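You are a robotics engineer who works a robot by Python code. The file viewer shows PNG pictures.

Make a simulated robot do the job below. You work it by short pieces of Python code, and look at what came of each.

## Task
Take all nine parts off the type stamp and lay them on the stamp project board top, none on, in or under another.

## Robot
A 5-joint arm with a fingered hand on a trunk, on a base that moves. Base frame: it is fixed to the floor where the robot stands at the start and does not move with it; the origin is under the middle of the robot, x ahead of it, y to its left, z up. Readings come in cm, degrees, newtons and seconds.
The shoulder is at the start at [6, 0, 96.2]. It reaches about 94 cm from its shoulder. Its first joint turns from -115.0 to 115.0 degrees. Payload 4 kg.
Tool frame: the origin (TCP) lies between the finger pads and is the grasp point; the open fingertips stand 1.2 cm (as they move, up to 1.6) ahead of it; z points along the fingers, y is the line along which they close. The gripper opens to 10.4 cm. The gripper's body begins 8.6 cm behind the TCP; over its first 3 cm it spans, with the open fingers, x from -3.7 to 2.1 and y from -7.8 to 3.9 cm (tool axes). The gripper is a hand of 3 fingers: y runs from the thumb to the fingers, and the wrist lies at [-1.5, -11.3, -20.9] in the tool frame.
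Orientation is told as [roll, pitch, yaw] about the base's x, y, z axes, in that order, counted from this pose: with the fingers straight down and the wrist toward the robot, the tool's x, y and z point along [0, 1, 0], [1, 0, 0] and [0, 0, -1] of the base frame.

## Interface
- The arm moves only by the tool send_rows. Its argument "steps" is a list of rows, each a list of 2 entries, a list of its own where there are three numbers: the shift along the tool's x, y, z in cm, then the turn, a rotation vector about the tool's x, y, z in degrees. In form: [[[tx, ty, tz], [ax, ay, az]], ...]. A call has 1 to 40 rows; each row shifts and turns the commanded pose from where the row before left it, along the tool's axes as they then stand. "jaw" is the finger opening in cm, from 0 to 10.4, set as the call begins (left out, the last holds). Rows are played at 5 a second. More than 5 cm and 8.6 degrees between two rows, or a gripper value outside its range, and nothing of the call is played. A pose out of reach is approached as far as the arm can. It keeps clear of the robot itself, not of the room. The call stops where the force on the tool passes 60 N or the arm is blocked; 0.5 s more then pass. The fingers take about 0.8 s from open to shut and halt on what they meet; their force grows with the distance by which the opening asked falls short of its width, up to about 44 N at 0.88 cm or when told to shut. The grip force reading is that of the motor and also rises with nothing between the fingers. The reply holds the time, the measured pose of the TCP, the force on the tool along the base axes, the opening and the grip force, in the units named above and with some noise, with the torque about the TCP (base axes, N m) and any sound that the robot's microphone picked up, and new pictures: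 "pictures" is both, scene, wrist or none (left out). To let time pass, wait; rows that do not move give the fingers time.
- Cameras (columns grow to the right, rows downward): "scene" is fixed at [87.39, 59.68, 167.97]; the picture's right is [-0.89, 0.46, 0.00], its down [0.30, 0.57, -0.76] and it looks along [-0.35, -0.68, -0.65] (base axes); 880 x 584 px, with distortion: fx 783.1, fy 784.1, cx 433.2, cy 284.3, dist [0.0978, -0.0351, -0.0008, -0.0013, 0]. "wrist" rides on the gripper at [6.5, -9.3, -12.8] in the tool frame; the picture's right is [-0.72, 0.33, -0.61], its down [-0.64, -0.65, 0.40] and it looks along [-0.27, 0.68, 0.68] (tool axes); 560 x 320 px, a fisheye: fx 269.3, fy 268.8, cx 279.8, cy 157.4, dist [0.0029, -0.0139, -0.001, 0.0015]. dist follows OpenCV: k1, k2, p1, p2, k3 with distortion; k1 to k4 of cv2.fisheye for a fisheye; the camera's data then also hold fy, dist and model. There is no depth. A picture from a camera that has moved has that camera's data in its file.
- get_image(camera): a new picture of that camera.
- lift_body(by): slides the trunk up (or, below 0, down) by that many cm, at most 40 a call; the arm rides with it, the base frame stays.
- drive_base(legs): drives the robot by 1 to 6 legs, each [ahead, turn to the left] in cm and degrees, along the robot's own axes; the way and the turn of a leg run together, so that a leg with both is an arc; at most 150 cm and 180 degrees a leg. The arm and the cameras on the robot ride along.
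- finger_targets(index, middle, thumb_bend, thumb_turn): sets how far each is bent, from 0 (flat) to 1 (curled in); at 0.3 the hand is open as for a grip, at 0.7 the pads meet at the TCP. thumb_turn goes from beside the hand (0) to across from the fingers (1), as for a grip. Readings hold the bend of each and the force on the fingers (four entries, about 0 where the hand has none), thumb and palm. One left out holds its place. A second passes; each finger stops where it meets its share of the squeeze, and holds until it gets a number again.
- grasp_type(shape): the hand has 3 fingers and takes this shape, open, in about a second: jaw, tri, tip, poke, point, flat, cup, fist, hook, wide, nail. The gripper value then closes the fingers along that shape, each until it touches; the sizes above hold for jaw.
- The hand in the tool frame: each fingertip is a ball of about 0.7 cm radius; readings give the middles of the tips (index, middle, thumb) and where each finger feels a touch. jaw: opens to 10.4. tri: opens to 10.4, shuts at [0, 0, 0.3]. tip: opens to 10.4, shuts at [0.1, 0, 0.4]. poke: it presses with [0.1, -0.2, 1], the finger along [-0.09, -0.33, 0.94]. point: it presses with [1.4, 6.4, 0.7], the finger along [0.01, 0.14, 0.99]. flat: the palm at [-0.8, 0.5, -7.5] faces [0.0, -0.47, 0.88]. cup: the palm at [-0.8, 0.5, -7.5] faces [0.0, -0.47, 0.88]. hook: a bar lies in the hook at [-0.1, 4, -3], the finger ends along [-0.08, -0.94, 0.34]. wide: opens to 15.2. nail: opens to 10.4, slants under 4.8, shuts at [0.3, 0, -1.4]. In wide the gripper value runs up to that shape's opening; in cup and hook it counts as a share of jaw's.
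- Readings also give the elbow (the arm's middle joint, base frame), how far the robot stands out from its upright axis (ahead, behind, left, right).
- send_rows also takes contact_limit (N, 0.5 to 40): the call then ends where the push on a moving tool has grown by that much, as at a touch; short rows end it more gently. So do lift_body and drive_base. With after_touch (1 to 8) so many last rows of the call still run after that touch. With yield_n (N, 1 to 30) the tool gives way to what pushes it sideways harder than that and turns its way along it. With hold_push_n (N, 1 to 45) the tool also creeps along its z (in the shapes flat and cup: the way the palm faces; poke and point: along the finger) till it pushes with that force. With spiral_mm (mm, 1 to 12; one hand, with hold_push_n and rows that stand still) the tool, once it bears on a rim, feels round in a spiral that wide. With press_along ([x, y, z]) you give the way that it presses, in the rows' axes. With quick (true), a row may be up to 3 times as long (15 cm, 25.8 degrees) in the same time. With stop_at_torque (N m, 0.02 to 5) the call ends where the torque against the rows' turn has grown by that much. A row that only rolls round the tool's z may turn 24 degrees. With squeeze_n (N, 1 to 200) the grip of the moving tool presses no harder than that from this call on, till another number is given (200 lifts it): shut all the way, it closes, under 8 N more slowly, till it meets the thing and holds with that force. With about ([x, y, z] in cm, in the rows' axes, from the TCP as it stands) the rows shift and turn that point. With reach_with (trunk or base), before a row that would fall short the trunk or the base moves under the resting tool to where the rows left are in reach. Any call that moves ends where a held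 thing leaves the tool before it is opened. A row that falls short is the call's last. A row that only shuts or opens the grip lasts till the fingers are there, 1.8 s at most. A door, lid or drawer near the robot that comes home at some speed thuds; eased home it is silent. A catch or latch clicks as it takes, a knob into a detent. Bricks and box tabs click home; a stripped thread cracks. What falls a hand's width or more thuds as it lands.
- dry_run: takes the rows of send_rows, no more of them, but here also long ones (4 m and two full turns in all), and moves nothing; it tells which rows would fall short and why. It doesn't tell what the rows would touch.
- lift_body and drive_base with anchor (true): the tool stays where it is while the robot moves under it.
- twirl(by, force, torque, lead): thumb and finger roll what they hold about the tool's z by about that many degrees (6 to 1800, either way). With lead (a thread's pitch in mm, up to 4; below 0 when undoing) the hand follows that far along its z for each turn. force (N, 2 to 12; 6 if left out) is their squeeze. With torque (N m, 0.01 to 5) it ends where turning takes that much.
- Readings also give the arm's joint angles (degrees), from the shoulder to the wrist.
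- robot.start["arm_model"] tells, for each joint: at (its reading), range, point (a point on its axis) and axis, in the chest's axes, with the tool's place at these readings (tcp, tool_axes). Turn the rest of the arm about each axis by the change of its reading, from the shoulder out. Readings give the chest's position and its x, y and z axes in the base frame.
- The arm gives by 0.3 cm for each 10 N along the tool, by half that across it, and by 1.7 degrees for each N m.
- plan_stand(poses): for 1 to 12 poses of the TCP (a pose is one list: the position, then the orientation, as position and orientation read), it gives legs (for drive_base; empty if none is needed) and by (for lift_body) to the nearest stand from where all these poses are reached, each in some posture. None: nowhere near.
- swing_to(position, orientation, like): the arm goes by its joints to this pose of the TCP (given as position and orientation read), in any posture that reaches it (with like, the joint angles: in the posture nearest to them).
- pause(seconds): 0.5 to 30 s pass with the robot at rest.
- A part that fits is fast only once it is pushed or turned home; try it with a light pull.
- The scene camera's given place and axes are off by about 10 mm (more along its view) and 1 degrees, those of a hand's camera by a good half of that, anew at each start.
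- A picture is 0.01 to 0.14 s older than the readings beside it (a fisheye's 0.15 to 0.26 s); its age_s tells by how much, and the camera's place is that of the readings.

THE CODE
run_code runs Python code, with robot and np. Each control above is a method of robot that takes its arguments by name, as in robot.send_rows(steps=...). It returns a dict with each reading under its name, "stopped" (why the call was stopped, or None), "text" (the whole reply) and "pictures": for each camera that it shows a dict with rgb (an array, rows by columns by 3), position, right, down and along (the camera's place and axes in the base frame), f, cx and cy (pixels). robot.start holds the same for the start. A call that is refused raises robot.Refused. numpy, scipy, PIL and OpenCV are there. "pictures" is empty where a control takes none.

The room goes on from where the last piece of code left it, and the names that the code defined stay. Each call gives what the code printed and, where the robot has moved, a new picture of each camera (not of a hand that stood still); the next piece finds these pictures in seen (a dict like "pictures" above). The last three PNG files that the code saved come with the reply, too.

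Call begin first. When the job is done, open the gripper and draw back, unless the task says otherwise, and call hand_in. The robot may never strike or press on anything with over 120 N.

Request:
begin()

```text
The code runs in /workdir/runs/start0.
clock: 0.0
position: [31.07, -57.21, 101.97]
orientation: [0.6, 0.0, -68.4]
ft_force: [1.0, 0.4, -0.1]
ft_torque: [-0.01, -0.04, 0.01]
finger_gap: 10.37
finger_force: 0.1
shape: jaw
bend: [0.3, 0.3, 0.3, 0.97]
finger forces: [0.0, 0.0, 0.0, 0.0, 0.0, 0.0]
fingertips: [[0.65, 5.81, 0.31], [-1.15, 5.87, 0.43], [0.0, -5.92, 0.26]]
joint angles: [67.8, 20.7, 0.0, 81.3, 0.0, 40.9, 0.8]
elbow: [11.48, -14.42, 126.64]
trunk travel left (down, up): [-47.5, 51.5]
robot x, y, heading: [-0.11, -0.15, -0.1]
stands out: [34.7, 28.6, 32.6, 64.9]
chest position: [-0.03, -0.08, 96.22]
chest axes: [[1.0, 0.0, 0.0], [0.0, 1.0, 0.0001], [0.0, -0.0001, 1.0]]
at 0 s; pictures: scene, wrist
```

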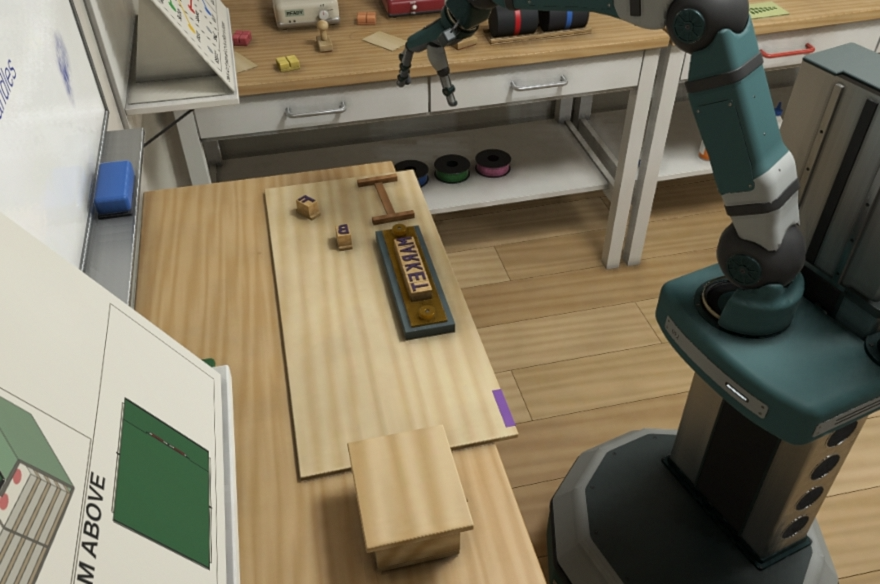

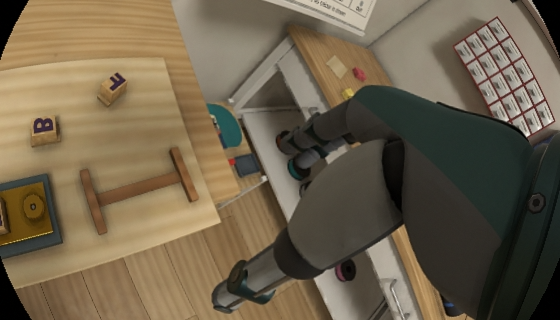

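```python
from PIL import Image
import cv2, json
s=robot.start
for k,v in s.items():
    if k not in('pictures','text'): print(k,v)
for c,p in s['pictures'].items():
    print(c,{k:v for k,v in p.items() if k!='rgb'})
def crop(img,box,z,name):
    Image.fromarray(img).crop(box).resize((int((box[2]-box[0])*z),int((box[3]-box[1])*z)),Image.LANCZOS).save(name)
crop(s['pictures']['scene']['rgb'],(280,160,500,360),5,'a.png')
crop(s['pictures']['wrist']['rgb'],(0,40,260,300),4,'b.png')
```

```text
stopped None
clock 0.0
position [31.07, -57.21, 101.97]
orientation [0.6, 0.0, -68.4]
ft_force [1.0, 0.4, -0.1]
ft_torque [-0.01, -0.04, 0.01]
finger_gap 10.37
finger_force 0.1
shape jaw
bend [0.3, 0.3, 0.3, 0.97]
finger forces [0.0, 0.0, 0.0, 0.0, 0.0, 0.0]
fingertips [[0.65, 5.81, 0.31], [-1.15, 5.87, 0.43], [0.0, -5.92, 0.26]]
joint angles [67.8, 20.7, 0.0, 81.3, 0.0, 40.9, 0.8]
elbow [11.48, -14.42, 126.64]
trunk travel left (down, up) [-47.5, 51.5]
robot x, y, heading [-0.11, -0.15, -0.1]
stands out [34.7, 28.6, 32.6, 64.9]
chest position [-0.03, -0.08, 96.22]
chest axes [[1.0, 0.0, 0.0], [0.0, 1.0, 0.0001], [0.0, -0.0001, 1.0]]
arm_model {'at': [67.78, 20.74, 0.0, 81.33, 0.0, 40.93, 0.79], 'range': [[-112.0, 112.0], [-18.0, 155.0], [0.0, 0.0], [2.0, 147.0], [0.0, 0.0], [-115.0, 115.0], [-172.0, 172.0]], 'point': [[6.0, 0.01, -9.99], [6.0, 0.01, 0.01], [7.36, -3.33, 9.53], [11.86, -14.35, 30.42], [16.36, -25.35, 31.71], [25.27, -47.18, 26.67], [26.87, -51.08, 21.08]], 'axis': [[0.0, -0.0001, -1.0], [0.9258, 0.3781, 0.0], [0.0, 0.0, 0.0], [0.9258, 0.3781, 0.0], [0.0, 0.0, 0.0], [0.9258, 0.3781, 0.0], [0.2276, -0.5573, -0.7985]], 'slides': [False, False, False, False, False, False, False], 'tcp': [31.01, -57.11, 5.76], 'tool_axes': [[0.9298, 0.3679, 0.0083], [0.3679, -0.9299, 0.0001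], [0.0077, 0.0029, -1.0]]}
scene {'position': array([ 87.39,  59.68, 167.97]), 'right': array([-0.8888,  0.4582,  0.    ]), 'down': array([ 0.296 ,  0.5742, -0.7634]), 'along': array([-0.3498, -0.6785, -0.646 ]), 'f': 783.1, 'cx': 433.2, 'cy': 284.3, 'fy': 784.1, 'dist': array([ 0.0978, -0.0351, -0.0008, -0.0013,  0.    ]), 'model': 'radial', 'age_s': 0.085}
wrist {'position': array([ 33.44, -45.95, 114.75]), 'right': array([-0.5546, -0.5703,  0.6059]), 'down': array([-0.832 ,  0.3731, -0.4105]), 'along': array([ 0.008 , -0.7319, -0.6814]), 'f': 269.3, 'cx': 279.8, 'cy': 157.4, 'fy': 268.8, 'dist': array([ 0.0029, -0.0139, -0.001 ,  0.0015]), 'model': 'fisheye', 'age_s': 0.176}
at 0 s; pictures: a.png, b.png
```

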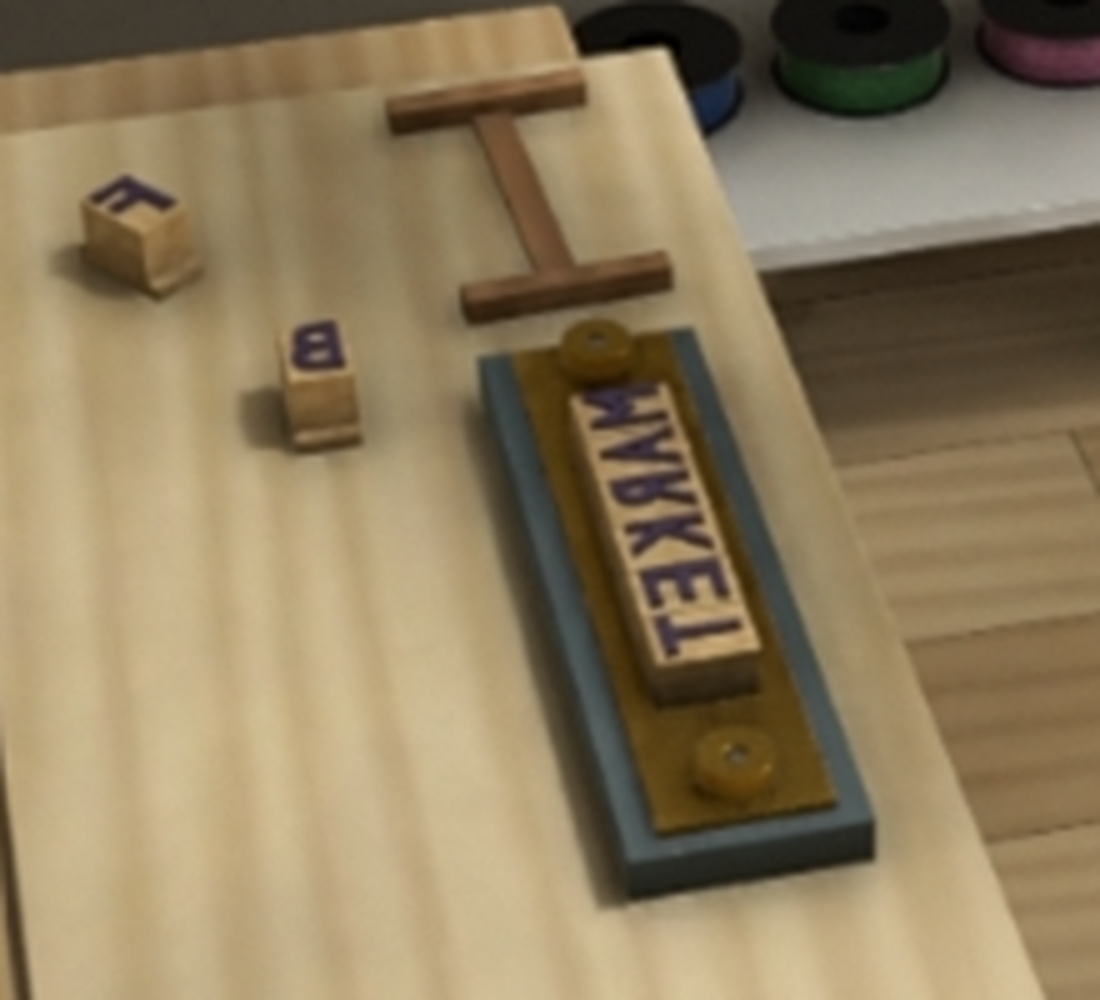

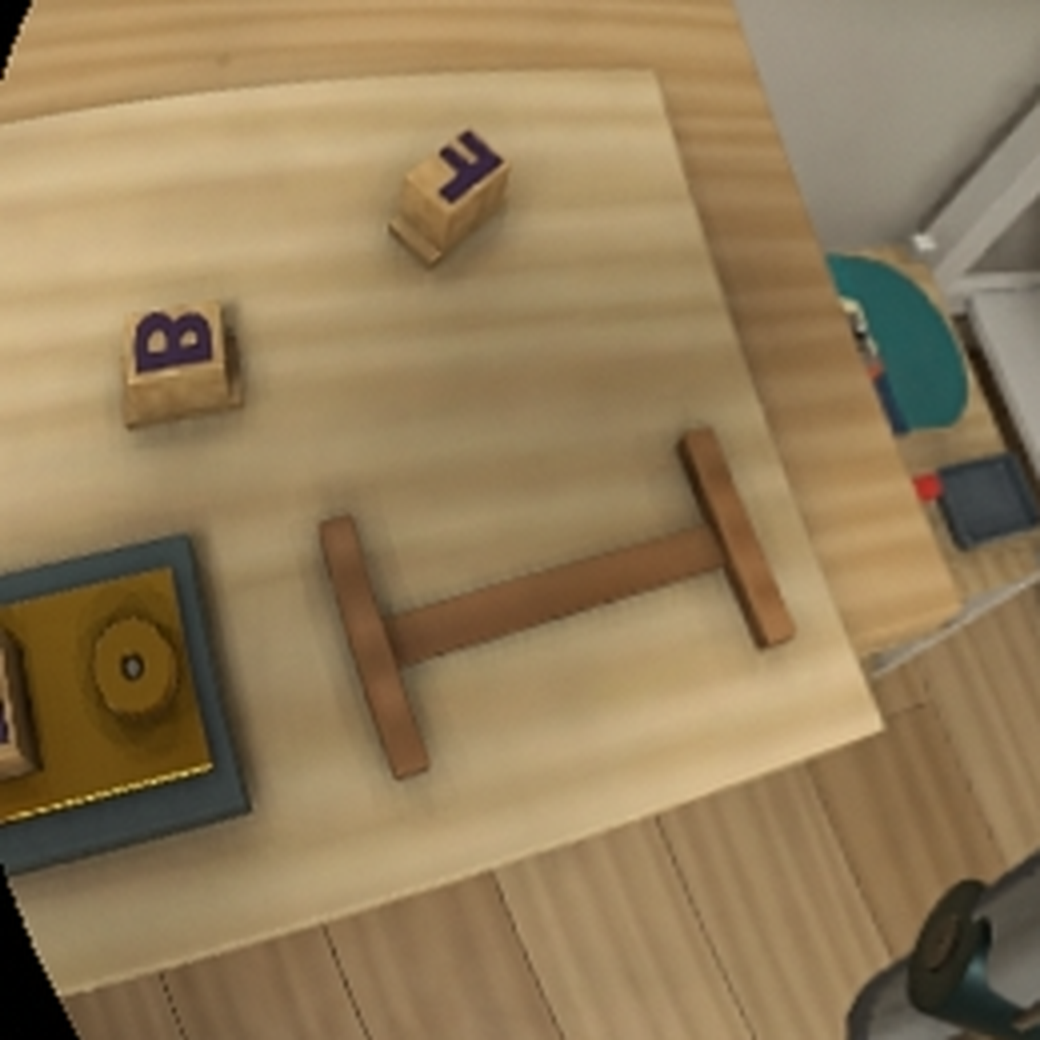

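```python
from scipy.spatial.transform import Rotation as Rot
from scipy.optimize import least_squares
np.set_printoptions(precision=2,suppress=True,linewidth=160)
def Kof(p): return np.array([[p['f'],0,p['cx']],[0,p.get('fy',p['f']),p['cy']],[0,0,1.]])
def Rof(p): return np.array([p['right'],p['down'],p['along']],float).T
def ray(p,uv):
    uv=np.array(uv,float).reshape(-1,1,2)
    if p['model']=='fisheye':
        x=(uv[:,0,0]-p['cx'])/p['f']; y=(uv[:,0,1]-p['cy'])/p['fy']; td=np.hypot(x,y); th=td.copy(); k=p['dist']
        for _ in range(20): th=td/(1+k[0]*th**2+k[1]*th**4+k[2]*th**6+k[3]*th**8)
        sc=np.sin(th)/np.maximum(td,1e-9); d=np.c_[x*sc,y*sc,np.cos(th)]
    else:
        n=cv2.undistortPoints(uv,Kof(p),np.array(p['dist'],float)).reshape(-1,2); d=np.c_[n,np.ones(len(n))]
    d=d@Rof(p).T; d/=np.linalg.norm(d,axis=1)[:,None]
    return d[0] if len(d)==1 else d
def proj(p,X):
    X=np.array(X,float).reshape(-1,3); c=(X-p['position'])@Rof(p)
    if p['model']=='fisheye':
        r=np.hypot(c[:,0],c[:,1]); th=np.arctan2(r,c[:,2]); k=p['dist']; td=th*(1+k[0]*th**2+k[1]*th**4+k[2]*th**6+k[3]*th**8)
        o=np.c_[p['cx']+p['f']*td*c[:,0]/np.maximum(r,1e-9),p['cy']+p['fy']*td*c[:,1]/np.maximum(r,1e-9)]
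    else:
        o=cv2.projectPoints(c,np.zeros(3),np.zeros(3),Kof(p),np.array(p['dist'],float))[0].reshape(-1,2)
    return o[0] if len(o)==1 else o
def onz(p,uv,z):
    d=ray(p,uv); 
    if d.ndim==1: return p['position']+d*(z-p['position'][2])/d[2]
    return p['position']+d*((z-p['position'][2])/d[:,2])[:,None]
def tri(obs):
    A=np.zeros((3,3));b=np.zeros(3)
    for p,uv in obs:
        d=ray(p,uv);M=np.eye(3)-np.outer(d,d);A+=M;b+=M@p['position']
    X=np.linalg.solve(A,b)
    return X,[round(float(np.linalg.norm(proj(p,X)-uv)),1) for p,uv in obs]
S0=s['pictures']['scene'];W0=s['pictures']['wrist']
def a(u,v): return (280+u/5-0.5,160+v/5-0.5)
def b(u,v): return (u/4-0.5,40+v/4-0.5)
for n,pa,pb in [('nut',a(597,341),b(132,667)),('B',a(317,345),b(175,340)),('F',a(132,197),b(462,165)),('boardc',a(668,47),b(882,728)),('basec',a(479,357),b(188,535)),('basec2',a(693,328),b(250,810)),('H',a(585,75),b(780,640))]:
    print(n,*tri([(S0,pa),(W0,pb)]))
```

```text
nut [ 42.12 -43.06  86.46] [4.7, 8.5]
B [ 50.5  -47.63  86.16] [2.9, 4.7]
F [ 53.06 -58.43  86.59] [1.4, 2.0]
boardc [ 30.39 -61.71  84.91] [5.1, 8.0]
basec [ 45.28 -46.02  84.95] [4.0, 6.7]
basec2 [ 37.85 -44.26  84.74] [4.9, 8.7]
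H [ 34.51 -60.12  85.73] [4.1, 6.8]
at 0 s; pictures: none, as the robot has not moved
```

```python
for n,uv in dict(b1=(265,189),b2=(413,169),b3=(517,434),b4=(300,476),s1=(376,231),s2=(418,226),s3=(455,324),s4=(405,332),n1=(399.5,228),n2=(427,310.5),box=(442,426)).items(): print(n,onz(S0,uv,84.5))
R0=np.array([[0,1,0],[1,0,0],[0,0,-1.]]).T
def o2R(o): return Rot.from_euler('xyz',o,degrees=True).as_matrix()@R0
def R2o(R): return Rot.from_matrix(R@R0.T).as_euler('xyz',degrees=True)
AM=s['arm_model']; ACT=[0,1,3,5,6]
def fk(q,st=None):
    st=st or cur
    T=np.eye(4)
    for i in ACT:
        ax=np.array(AM['axis'][i]);ax/=np.linalg.norm(ax);pt=np.array(AM['point'][i]);R=Rot.from_rotvec(ax*np.radians(q[i]-AM['at'][i])).as_matrix()
        M=np.eye(4);M[:3,:3]=R;M[:3,3]=pt-R@pt;T=T@M
    p=T[:3,:3]@np.array(AM['tcp'])+T[:3,3];R=T[:3,:3]@np.array(AM['tool_axes']).T
    C=np.array(st['chest axes']).T
    return np.array(st['chest position'])+C@p, C@R
cur=s
print(fk(s['joint angles']),o2R(s['orientation']))
def feas(pos,pitch=0,q6=0,st=None):
    """feasible tool rotation at pos; pitch>0 tips fingers away from robot"""
    st=st or cur
    q=np.array(st['joint angles'],float)
    def f(x):
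        qq=q.copy();qq[[0,1,3,5]]=x;qq[6]=q6
        p,R=fk(qq,st)
        return np.r_[p-pos,(x[1]+x[2]+x[3]-(143.0-pitch))*0.3]
    r=least_squares(f,q[[0,1,3,5]])
    qq=q.copy();qq[[0,1,3,5]]=r.x;qq[6]=q6
    return fk(qq,st)[1],qq,np.linalg.norm(r.fun)
for P in [(31.07,-57.21,101.97),(44,-33,100),(40,-30,98)]:
    R,q,e=feas(np.array(P));print(R2o(R),q,e)
```

```text
b1 [ 57.86 -67.75  84.5 ]
b2 [ 29.5  -61.37  84.5 ]
b3 [46.43  4.78 84.5 ]
b4 [74.52 -2.23 84.5 ]
s1 [ 44.53 -45.81  84.5 ]
s2 [ 37.17 -43.73  84.5 ]
s3 [ 43.55 -17.94  84.5 ]
s4 [ 51.25 -19.89  84.5 ]
n1 [ 40.4 -44.7  84.5]
n2 [ 46.01 -22.73  84.5 ]
box [54.75 -1.02 84.5 ]
(array([ 30.97, -57.22, 102.05]), array([[ 0.93,  0.37,  0.01],
       [ 0.37, -0.93,  0.  ],
       [ 0.01,  0.  , -1.  ]])) [[ 0.93  0.37  0.01]
 [ 0.37 -0.93  0.  ]
 [ 0.01 -0.   -1.  ]]
[  0.    -0.   -67.67] [67.67 20.87  0.   81.13  0.   41.    0.  ] 1.5319469218987333e-09
[  0.    -0.   -42.61] [ 42.6    1.24   0.   109.66   0.    32.11   0.  ] 6.824525323849036e-13
[  0.    -0.   -43.24] [ 43.24  -5.99   0.   120.74   0.    28.26   0.  ] 2.0166350742816693e-12
at 0 s; pictures: none, as the robot has not moved
```

```python
LOG=[]
def upd(r):
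    global cur
    cur=r; return r
def brief(r):
    print('t',r['clock'],'pos',r['position'],'ori',r['orientation'],'F',r['ft_force'],'gap',r['finger_gap'],'ff',r['finger_force'],'stop',r['stopped'])
def pose(st=None):
    st=st or cur
    return np.array(st['position'],float),o2R(st['orientation'])
def rows_from(p,R,targets):
    rows=[]
    for P,Q in targets:
        rows.append([[float(x) for x in R.T@(P-p)],[float(x) for x in Rot.from_matrix(R.T@Q).as_rotvec(degrees=True)]]);p,R=P,Q
    return rows
def curpitch():
    q=cur['joint angles'];return 143.0-(q[1]+q[3]+q[5]),q[6]
def plan(pos,pitch=0,q6=0,step=3.0,ang=5.0):
    p,R=pose();pos=np.array(pos,float);p0,r0=curpitch()
    Rg,qg,e=feas(pos,pitch,q6)
    da=np.degrees(Rot.from_matrix(R.T@Rg).magnitude())
    n=max(1,int(np.ceil(max(np.linalg.norm(pos-p)/step,da/ang))))
    T=[]
    for i in range(1,n+1):
        t=i/n;P=p+(pos-p)*t;T.append((P,feas(P,p0+(pitch-p0)*t,r0+(q6-r0)*t)[0]))
    return rows_from(p,R,T)
def goto(pos,pitch=0,q6=0,step=3.0,ang=5.0,show=True,**kw):
    rows=plan(pos,pitch,q6,step,ang)
    for i in range(0,len(rows),40):
        r=upd(robot.send_rows(steps=rows[i:i+40],**kw))
        if r['stopped']: break
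    if show: brief(r)
    return r
VIEWS=[]
def snap(cam='wrist'):
    r=robot.get_image(camera=cam);p=r['pictures'][cam]
    VIEWS.append((cam,p,r));return p
rows=plan((42,-42,102));print(robot.dry_run(steps=rows)['text'])
r=goto((42,-42,102));print(r['text'])
```

```text
every row is in reach
fingertips at the last pose, as now bent (base frame): [[46.1, -46.0, 101.6], [44.8, -47.2, 101.5], [38.2, -37.3, 101.7]]
t 2.0 pos [41.67, -41.93, 102.05] ori [-0.1, -0.1, -51.0] F [0.2, 0.5, 0.7] gap 10.37 ff 0.0 stop None
clock: 2.0
position: [41.67, -41.93, 102.05]
orientation: [-0.1, -0.1, -51.0]
ft_force: [0.2, 0.5, 0.7]
ft_torque: [-0.01, 0.03, -0.02]
finger_gap: 10.37
finger_force: 0.0
shape: jaw
bend: [0.3, 0.3, 0.3, 0.97]
finger forces: [0.0, 0.1, 0.0, 0.0, 0.0, 0.0]
fingertips: [[0.65, 5.81, 0.31], [-1.15, 5.87, 0.43], [0.0, -5.92, 0.26]]
joint angles: [51.1, 8.2, 0.0, 97.9, 0.0, 36.8, -0.2]
elbow: [11.48, -6.63, 129.48]
joints allow a turn about the tool's z of: [0.0, 0.0]
trunk travel left (down, up): [-47.5, 51.5]
robot x, y, heading: [-0.11, -0.15, -0.1]
stands out: [46.9, 28.6, 32.6, 49.0]
chest position: [-0.02, -0.07, 96.22]
chest axes: [[1.0, 0.0, -0.0001], [0.0, 1.0, 0.0], [0.0001, 0.0, 1.0]]
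at 2 s; pictures: scene, wrist
```

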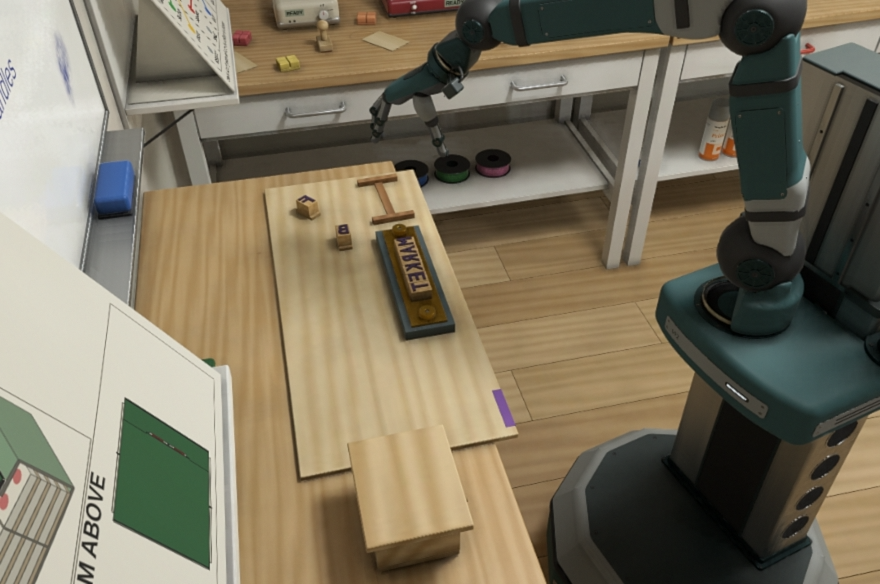

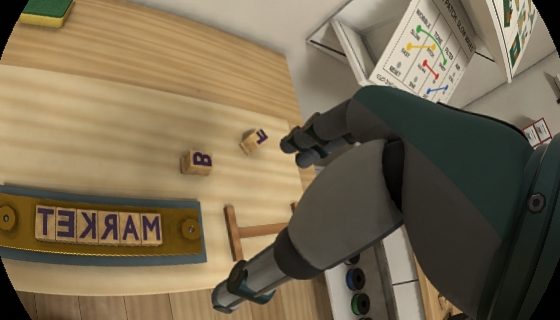

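```python
V={}
V[0]=(W0,s)
def view(k):
    p=snap('wrist');V[k]=(p,VIEWS[-1][2]);return p
view(1)
goto((44,-30,98));view(2)
goto((47,-18,98));view(3)
goto((40,-36,97),pitch=-15);view(4)
def big(p,z=2): return cv2.resize(p['rgb'],None,fx=z,fy=z,interpolation=cv2.INTER_CUBIC)
for k in (2,3,4): Image.fromarray(big(V[k][0],2.5)).save(f'v{k}.png')
print(VIEWS[-1][2]['text'])
```

```text
t 3.7 pos [44.03, -30.03, 97.91] ori [-0.1, -0.2, -40.1] F [0.6, -0.2, 0.3] gap 10.37 ff 0.1 stop None
t 5.3 pos [47.07, -18.04, 98.1] ori [-0.2, 0.4, -25.4] F [-0.2, -0.1, -0.3] gap 10.37 ff 0.0 stop None
t 7.2 pos [40.18, -35.85, 96.87] ori [0.0, 15.3, -48.2] F [-0.1, 0.4, -0.2] gap 10.37 ff 0.0 stop None
taken
at 7 s; pictures: scene, wrist, v2.png, v3.png, v4.png
```

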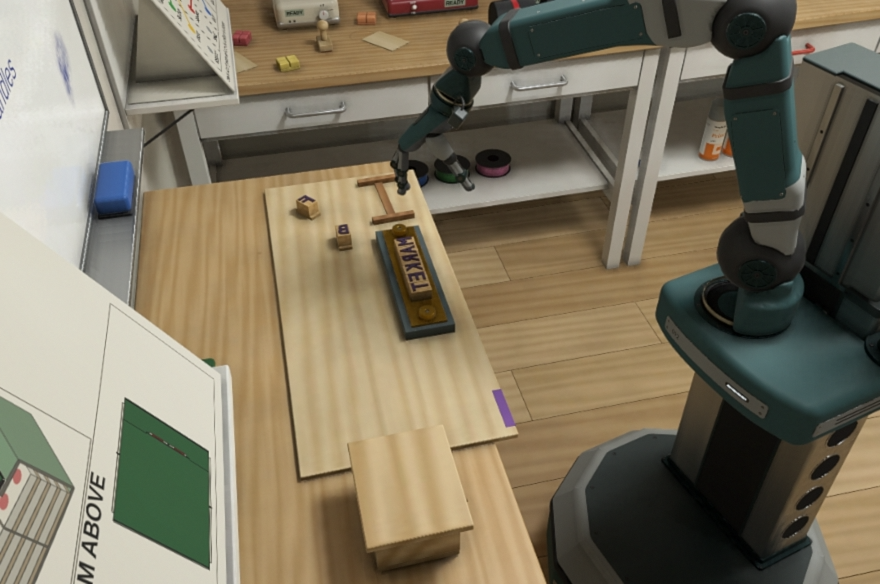

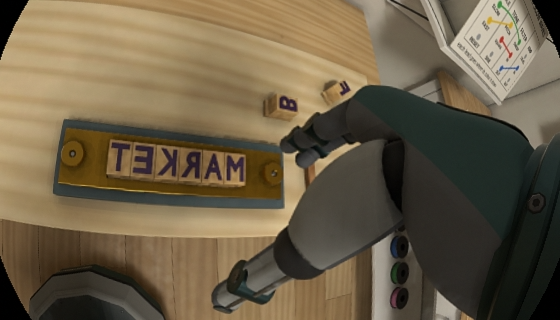

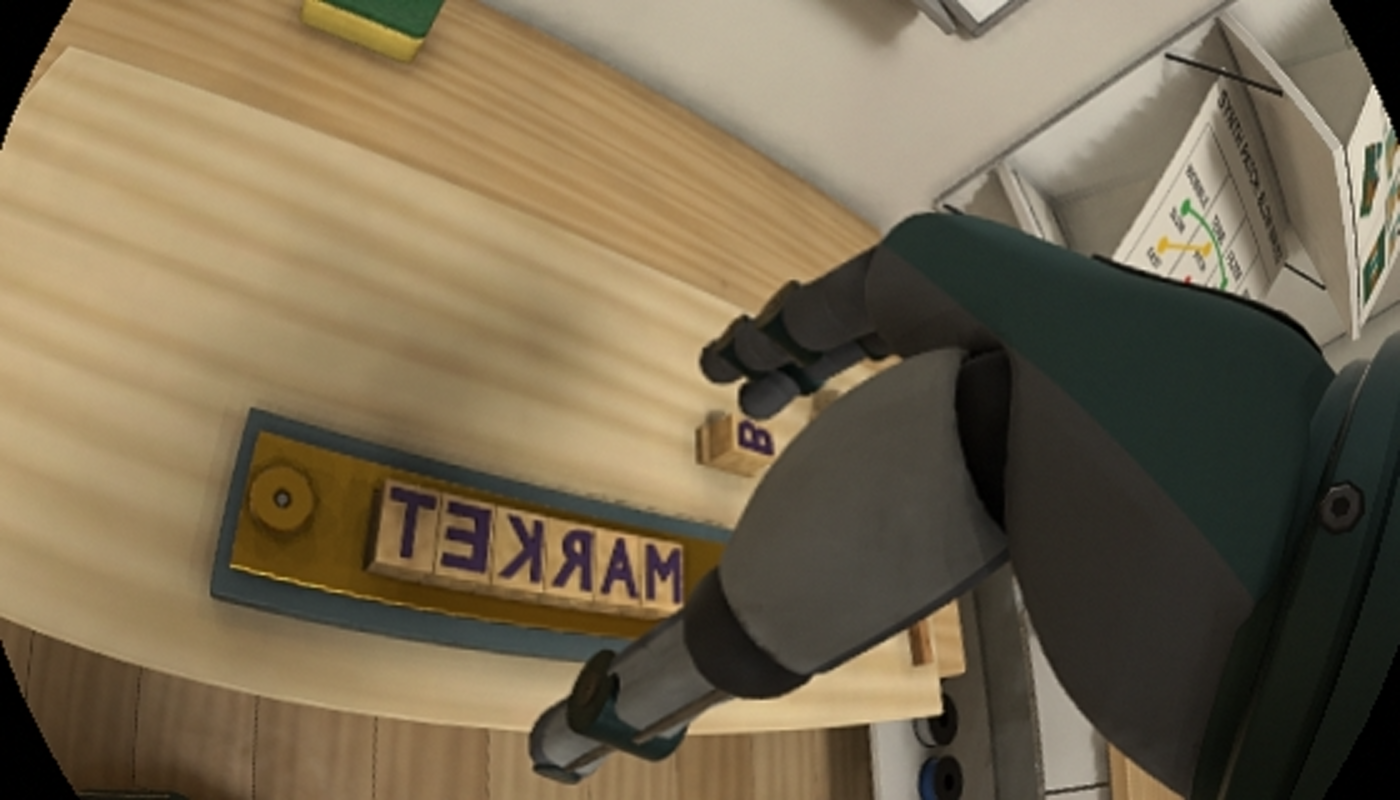

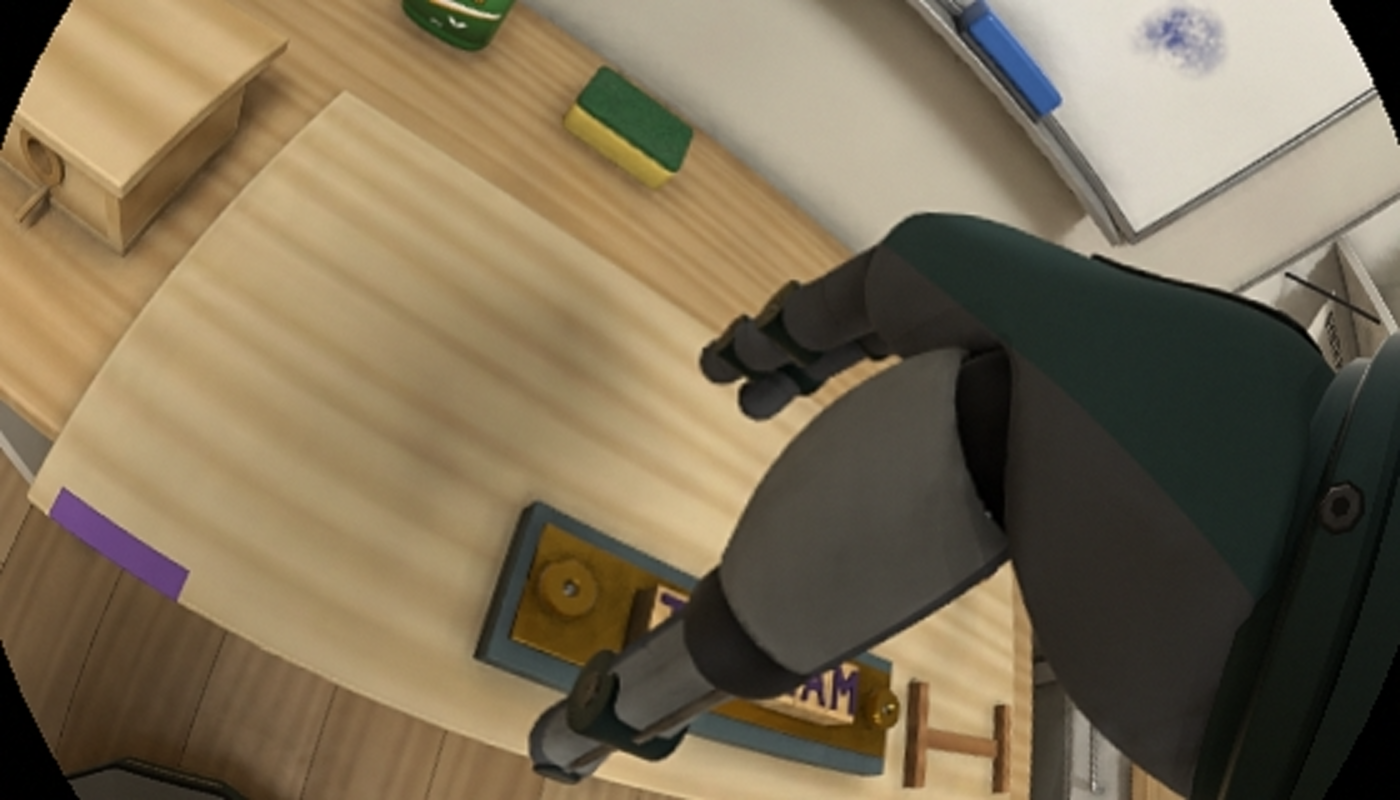

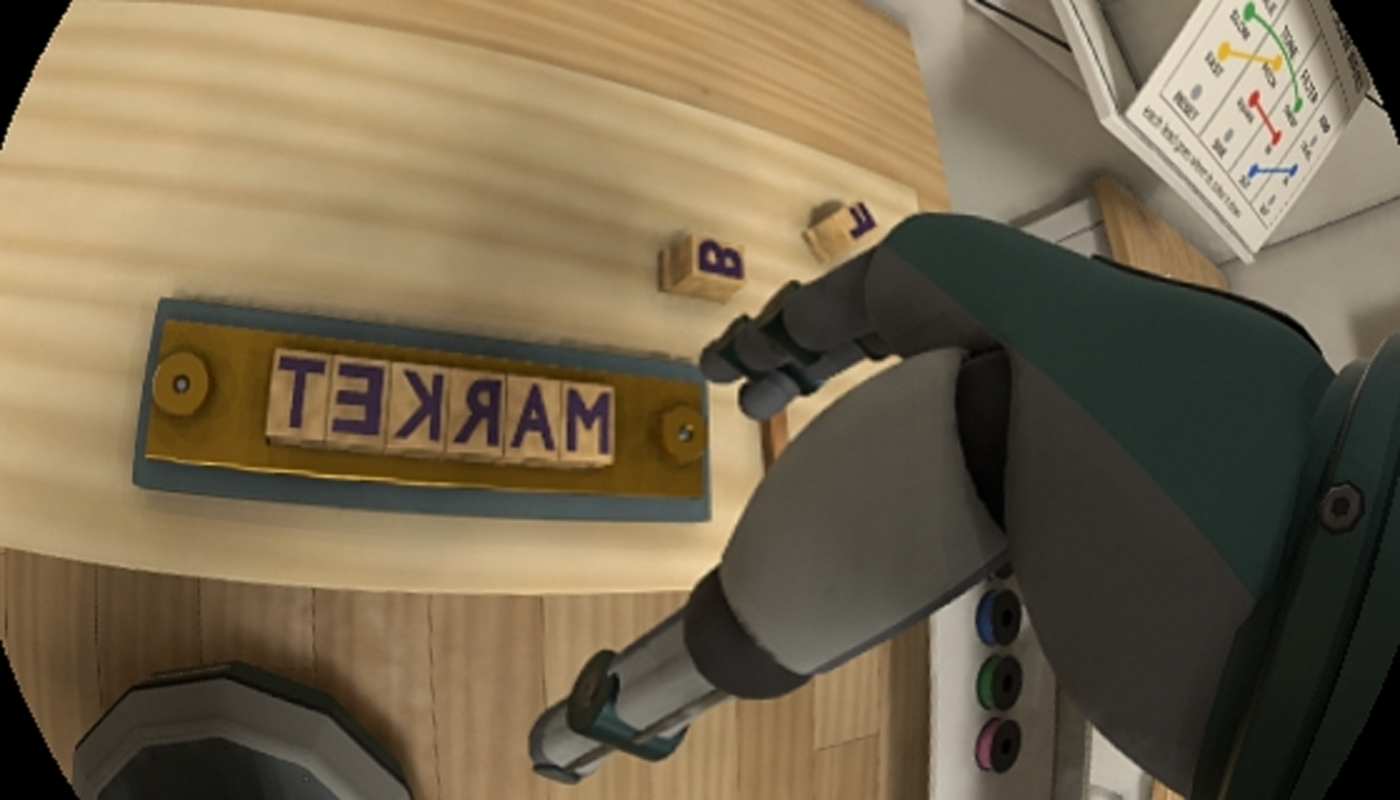

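```python
print(VIEWS[-1][2].keys())
def z25(u,v): return ((u+0.5)/2.5-0.5,(v+0.5)/2.5-0.5)
OBS={
'studL':{1:(6,217.5),2:z25(283,498),3:z25(571,589),4:z25(181,383)},
'studR':{0:b(132,667),1:(191,230),3:z25(888,709),4:z25(686,433)},
'bFL':{2:z25(251,407),3:z25(538,502),4:z25(161,297)},
'bNL':{2:z25(211,595),3:z25(487,657),4:z25(133,483)},
'bNR':{0:b(250,810),3:z25(882,773),4:z25(711,520)},
'pFL':{2:z25(260,432),3:z25(549,523),4:z25(166,320)},
'pNL':{2:z25(230,567),3:z25(512,639),4:z25(146,457)},
'pNR':{0:b(212,768),3:z25(882,757),4:z25(702,498)},
'pFR':{0:b(172,567),1:(195,209)},
'boardFL':{2:z25(71,46),3:z25(344,92)},
'boardNR':{0:b(882,728),2:z25(941,713)},
'boardFR':{0:b(655,71),4:z25(915,189)},
'TFL':{2:z25(386,478),3:z25(660,585),4:z25(275,349)},
'MNR':{3:z25(855,724),4:z25(613,460)},
}
for n,o in OBS.items(): print(n,*tri([(V[k][0],uv) for k,uv in o.items()]))
```

```text
dict_keys(['stopped', 'text', 'taken', 'pictures'])
studL [ 48.6  -21.64  84.3 ] [2.1, 0.7, 1.4, 0.8]
studR [ 43.36 -43.31  84.76] [0.6, 1.3, 1.0, 0.7]
bFL [ 52.89 -20.38  82.67] [1.2, 0.7, 0.5]
bNL [ 45.11 -18.53  82.6 ] [0.7, 0.6, 0.5]
bNR [ 38.96 -44.68  82.98] [0.4, 0.3, 0.6]
pFL [ 51.64 -20.77  83.26] [0.7, 0.4, 0.7]
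pNL [ 46.04 -19.43  83.15] [1.4, 0.8, 0.5]
pNR [ 40.19 -44.21  83.44] [1.3, 0.8, 0.5]
pFR [ 46.18 -45.58  82.67] [0.1, 0.1]
boardFL [76.92 -3.51 79.79] [0.2, 0.2]
boardNR [ 30.77 -64.45  81.12] [0.9, 0.6]
boardFR [ 59.51 -71.27  81.49] [0.6, 0.5]
TFL [ 49.18 -25.81  85.21] [1.3, 0.5, 0.8]
MNR [ 42.53 -39.15  85.42] [1.1, 1.5]
at 7 s; pictures: none, as the robot has not moved
```

```python
th=np.radians(-13.6);U=np.array([np.cos(th),np.sin(th),0]);Vv=np.array([-np.sin(th),np.cos(th),0])
def uv(P): P=np.array(P);return np.stack([P@U,P@Vv,P[...,2]],-1)
def xyz(u,v,z): return U*u+Vv*v+np.array([0,0,z])
for n,px,z in [('leg',(612,268),0),('leg2',(634,266),0),('benchfront',(430,72),85),('benchfront2',(660,45),85),('tablecorner',(393,162),80),('tableedge',(545,583),80),('basecorner',(553,500),20)]:
    P=onz(S0,px,z);print(n,P,uv(P))
print(uv([48.6,-21.64,84.3]),uv([43.36,-43.31,84.76]))
r=goto((35,-45,103));r=goto((7.5,-52,103));print(r['joint angles'],r['stands out'])
```

```text
leg [-61.33 -96.55   0.  ] [ -36.91 -108.26    0.  ]
leg2 [-68.56 -94.02   0.  ] [ -44.53 -107.5     0.  ]
benchfront [  7.25 -97.4   85.  ] [ 29.95 -92.96  85.  ]
benchfront2 [-50.48 -83.73  85.  ] [-29.38 -93.25  85.  ]
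tablecorner [ 28.94 -72.32  80.  ] [ 45.13 -63.49  80.  ]
tableedge [53.08 22.14 80.  ] [46.38 34.   80.  ]
basecorner [ 17.42 -18.65  20.  ] [ 21.32 -14.03  20.  ]
[52.33 -9.61 84.3 ] [ 52.33 -31.9   84.76]
t 8.8 pos [34.95, -45.07, 103.03] ori [0.1, -0.1, -59.1] F [-0.3, 0.4, 0.1] gap 10.37 ff 0.1 stop None
t 11.4 pos [7.6, -52.03, 102.75] ori [-0.1, 0.0, -89.7] F [-0.3, -0.3, -0.6] gap 10.37 ff 0.0 stop None
[89.9, 3.1, 0.0, 102.9, 0.0, 36.9, -0.2] [28.6, 28.6, 32.6, 59.6]
at 11 s; pictures: scene, wrist
```

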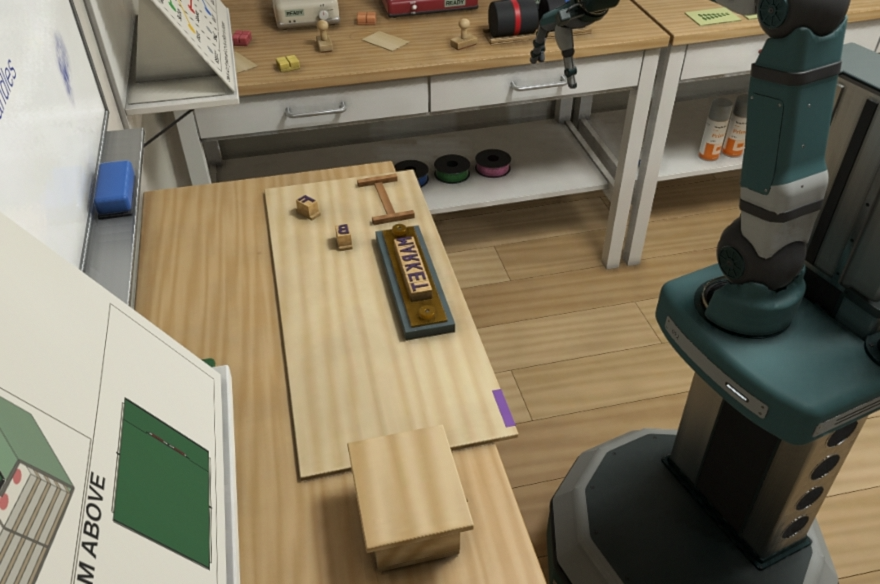

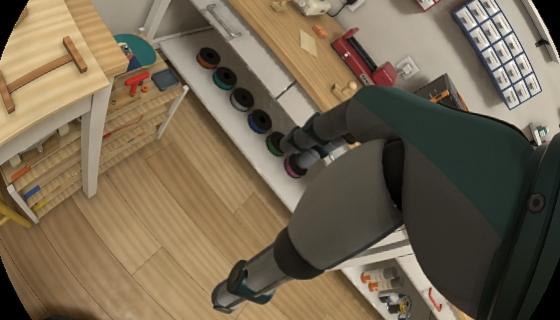

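```python
r=upd(robot.drive_base(legs=[[0,76.5]]));brief(r);print(r['robot x, y, heading'])
r=upd(robot.drive_base(legs=[[-28,0]]));print(r['text'])
```

```text
t 15.0 pos [52.38, -4.46, 102.8] ori [-0.1, 0.0, -12.8] F [0.3, -0.5, -0.2] gap 10.37 ff 0.0 stop None
[0.21, -0.29, 76.8]
clock: 17.2
position: [45.98, -32.13, 102.81]
orientation: [-0.1, -0.1, -12.8]
ft_force: [-0.8, 1.2, -0.2]
ft_torque: [0.03, 0.0, 0.05]
finger_gap: 10.37
finger_force: 0.0
shape: jaw
bend: [0.3, 0.3, 0.3, 0.97]
finger forces: [0.1, 0.0, 0.1, 0.0, 0.0, 0.1]
fingertips: [[0.65, 5.81, 0.31], [-1.15, 5.87, 0.43], [0.0, -5.92, 0.26]]
joint angles: [89.9, 3.0, 0.0, 102.9, 0.0, 37.0, -0.2]
elbow: [0.34, -23.22, 129.88]
trunk travel left (down, up): [-47.5, 51.5]
robot x, y, heading: [-6.57, -27.35, 77.0]
stands out: [28.6, 28.6, 32.6, 59.6]
chest position: [-6.46, -27.64, 96.22]
chest axes: [[0.227, 0.9739, 0.0004], [-0.9739, 0.227, 0.0], [-0.0001, -0.0004, 1.0]]
at 17 s; pictures: scene, wrist
```

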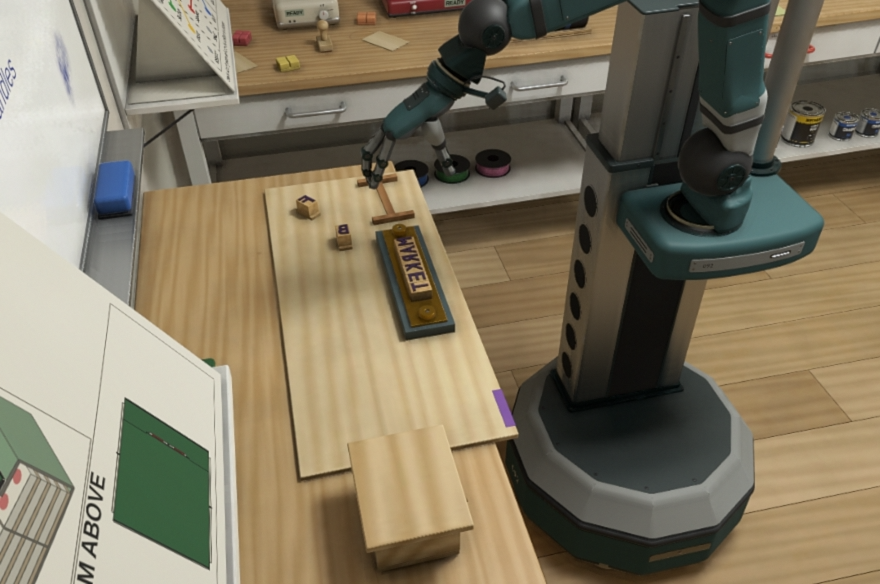

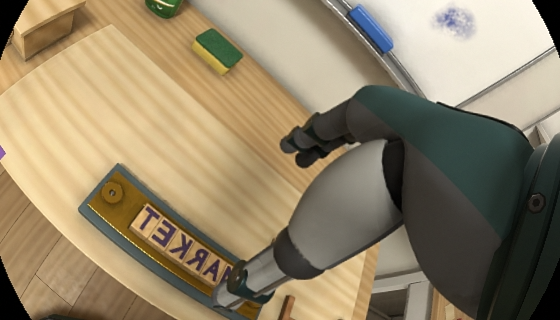

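```python
Z=[[0,0,0],[0,0,0]]
def grip(j,n=3,**kw):
    r=upd(robot.send_rows(steps=[Z]*n,jaw=j,**kw));return r
for sh in ('tip','nail'):
    r=upd(robot.grasp_type(shape=sh));print(sh,r['finger_gap'],r['fingertips'],r['bend'])
    for j in (7,5.7,4.5,3.5,2.5,1.0):
        r=grip(j);print(j,r['finger_gap'],r['fingertips'],r['bend'],r['finger_force'])
        if j==3.5:
            p=snap();Image.fromarray(big(p,2.5)).save(sh+'.png')
```

```text
tip 10.3 [[0.06, 5.84, 0.32], [-0.87, -0.28, -4.19], [0.0, -5.92, 0.26]] [0.31, 0.9, 0.3, 0.97]
7 6.95 [[0.0, 4.23, 0.39], [-0.91, -0.47, -4.68], [0.0, -4.28, 0.27]] [0.43, 0.93, 0.43, 1.0] 0.0
5.7 5.56 [[-0.01, 3.49, 0.46], [-0.91, -0.47, -4.68], [0.01, -3.64, 0.29]] [0.48, 0.93, 0.49, 1.0] 0.0
4.5 4.44 [[-0.01, 2.98, 0.42], [-0.91, -0.47, -4.68], [-0.04, -2.96, 0.21]] [0.52, 0.93, 0.54, 1.0] 0.0
3.5 3.35 [[0.04, 2.45, 0.36], [-0.91, -0.47, -4.68], [0.0, -2.46, 0.29]] [0.56, 0.93, 0.57, 1.0] 0.1
2.5 2.61 [[0.02, 1.92, 0.43], [-0.91, -0.47, -4.68], [0.05, -2.04, 0.27]] [0.6, 0.93, 0.6, 1.0] 0.0
1.0 0.87 [[0.18, 1.18, 0.38], [-0.91, -0.47, -4.68], [0.05, -1.08, 0.15]] [0.66, 0.93, 0.66, 1.0] 0.0
nail 9.68 [[0.14, 5.75, 0.35], [-0.91, -0.47, -4.68], [-0.05, -5.79, 0.26]] [0.3, 0.93, 0.35, 0.98]
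7 6.98 [[-0.05, 4.17, 0.18], [-0.91, -0.47, -4.68], [0.03, -4.29, 0.19]] [0.44, 0.93, 0.43, 1.0] 0.1
5.7 5.71 [[0.02, 3.66, -0.82], [-0.91, -0.47, -4.68], [-0.03, -3.54, -0.78]] [0.52, 0.93, 0.38, 1.0] 0.1
4.5 4.5 [[0.13, 2.92, -1.43], [-0.91, -0.47, -4.68], [0.08, -3.07, -1.47]] [0.62, 0.93, 0.4, 1.0] 0.1
3.5 3.48 [[0.18, 2.53, -1.37], [-0.81, -0.42, -4.83], [0.27, -2.5, -1.45]] [0.68, 0.93, 0.48, 1.0] 0.1
2.5 2.43 [[0.21, 2.04, -1.3], [-0.93, -0.4, -4.63], [0.35, -2.06, -1.54]] [0.71, 0.93, 0.5, 1.0] 0.0
1.0 1.0 [[0.31, 1.19, -1.38], [-0.93, -0.4, -4.63], [0.3, -1.27, -1.53]] [0.74, 0.93, 0.5, 1.0] 0.1
at 35 s; pictures: scene, wrist, tip.png, nail.png
```

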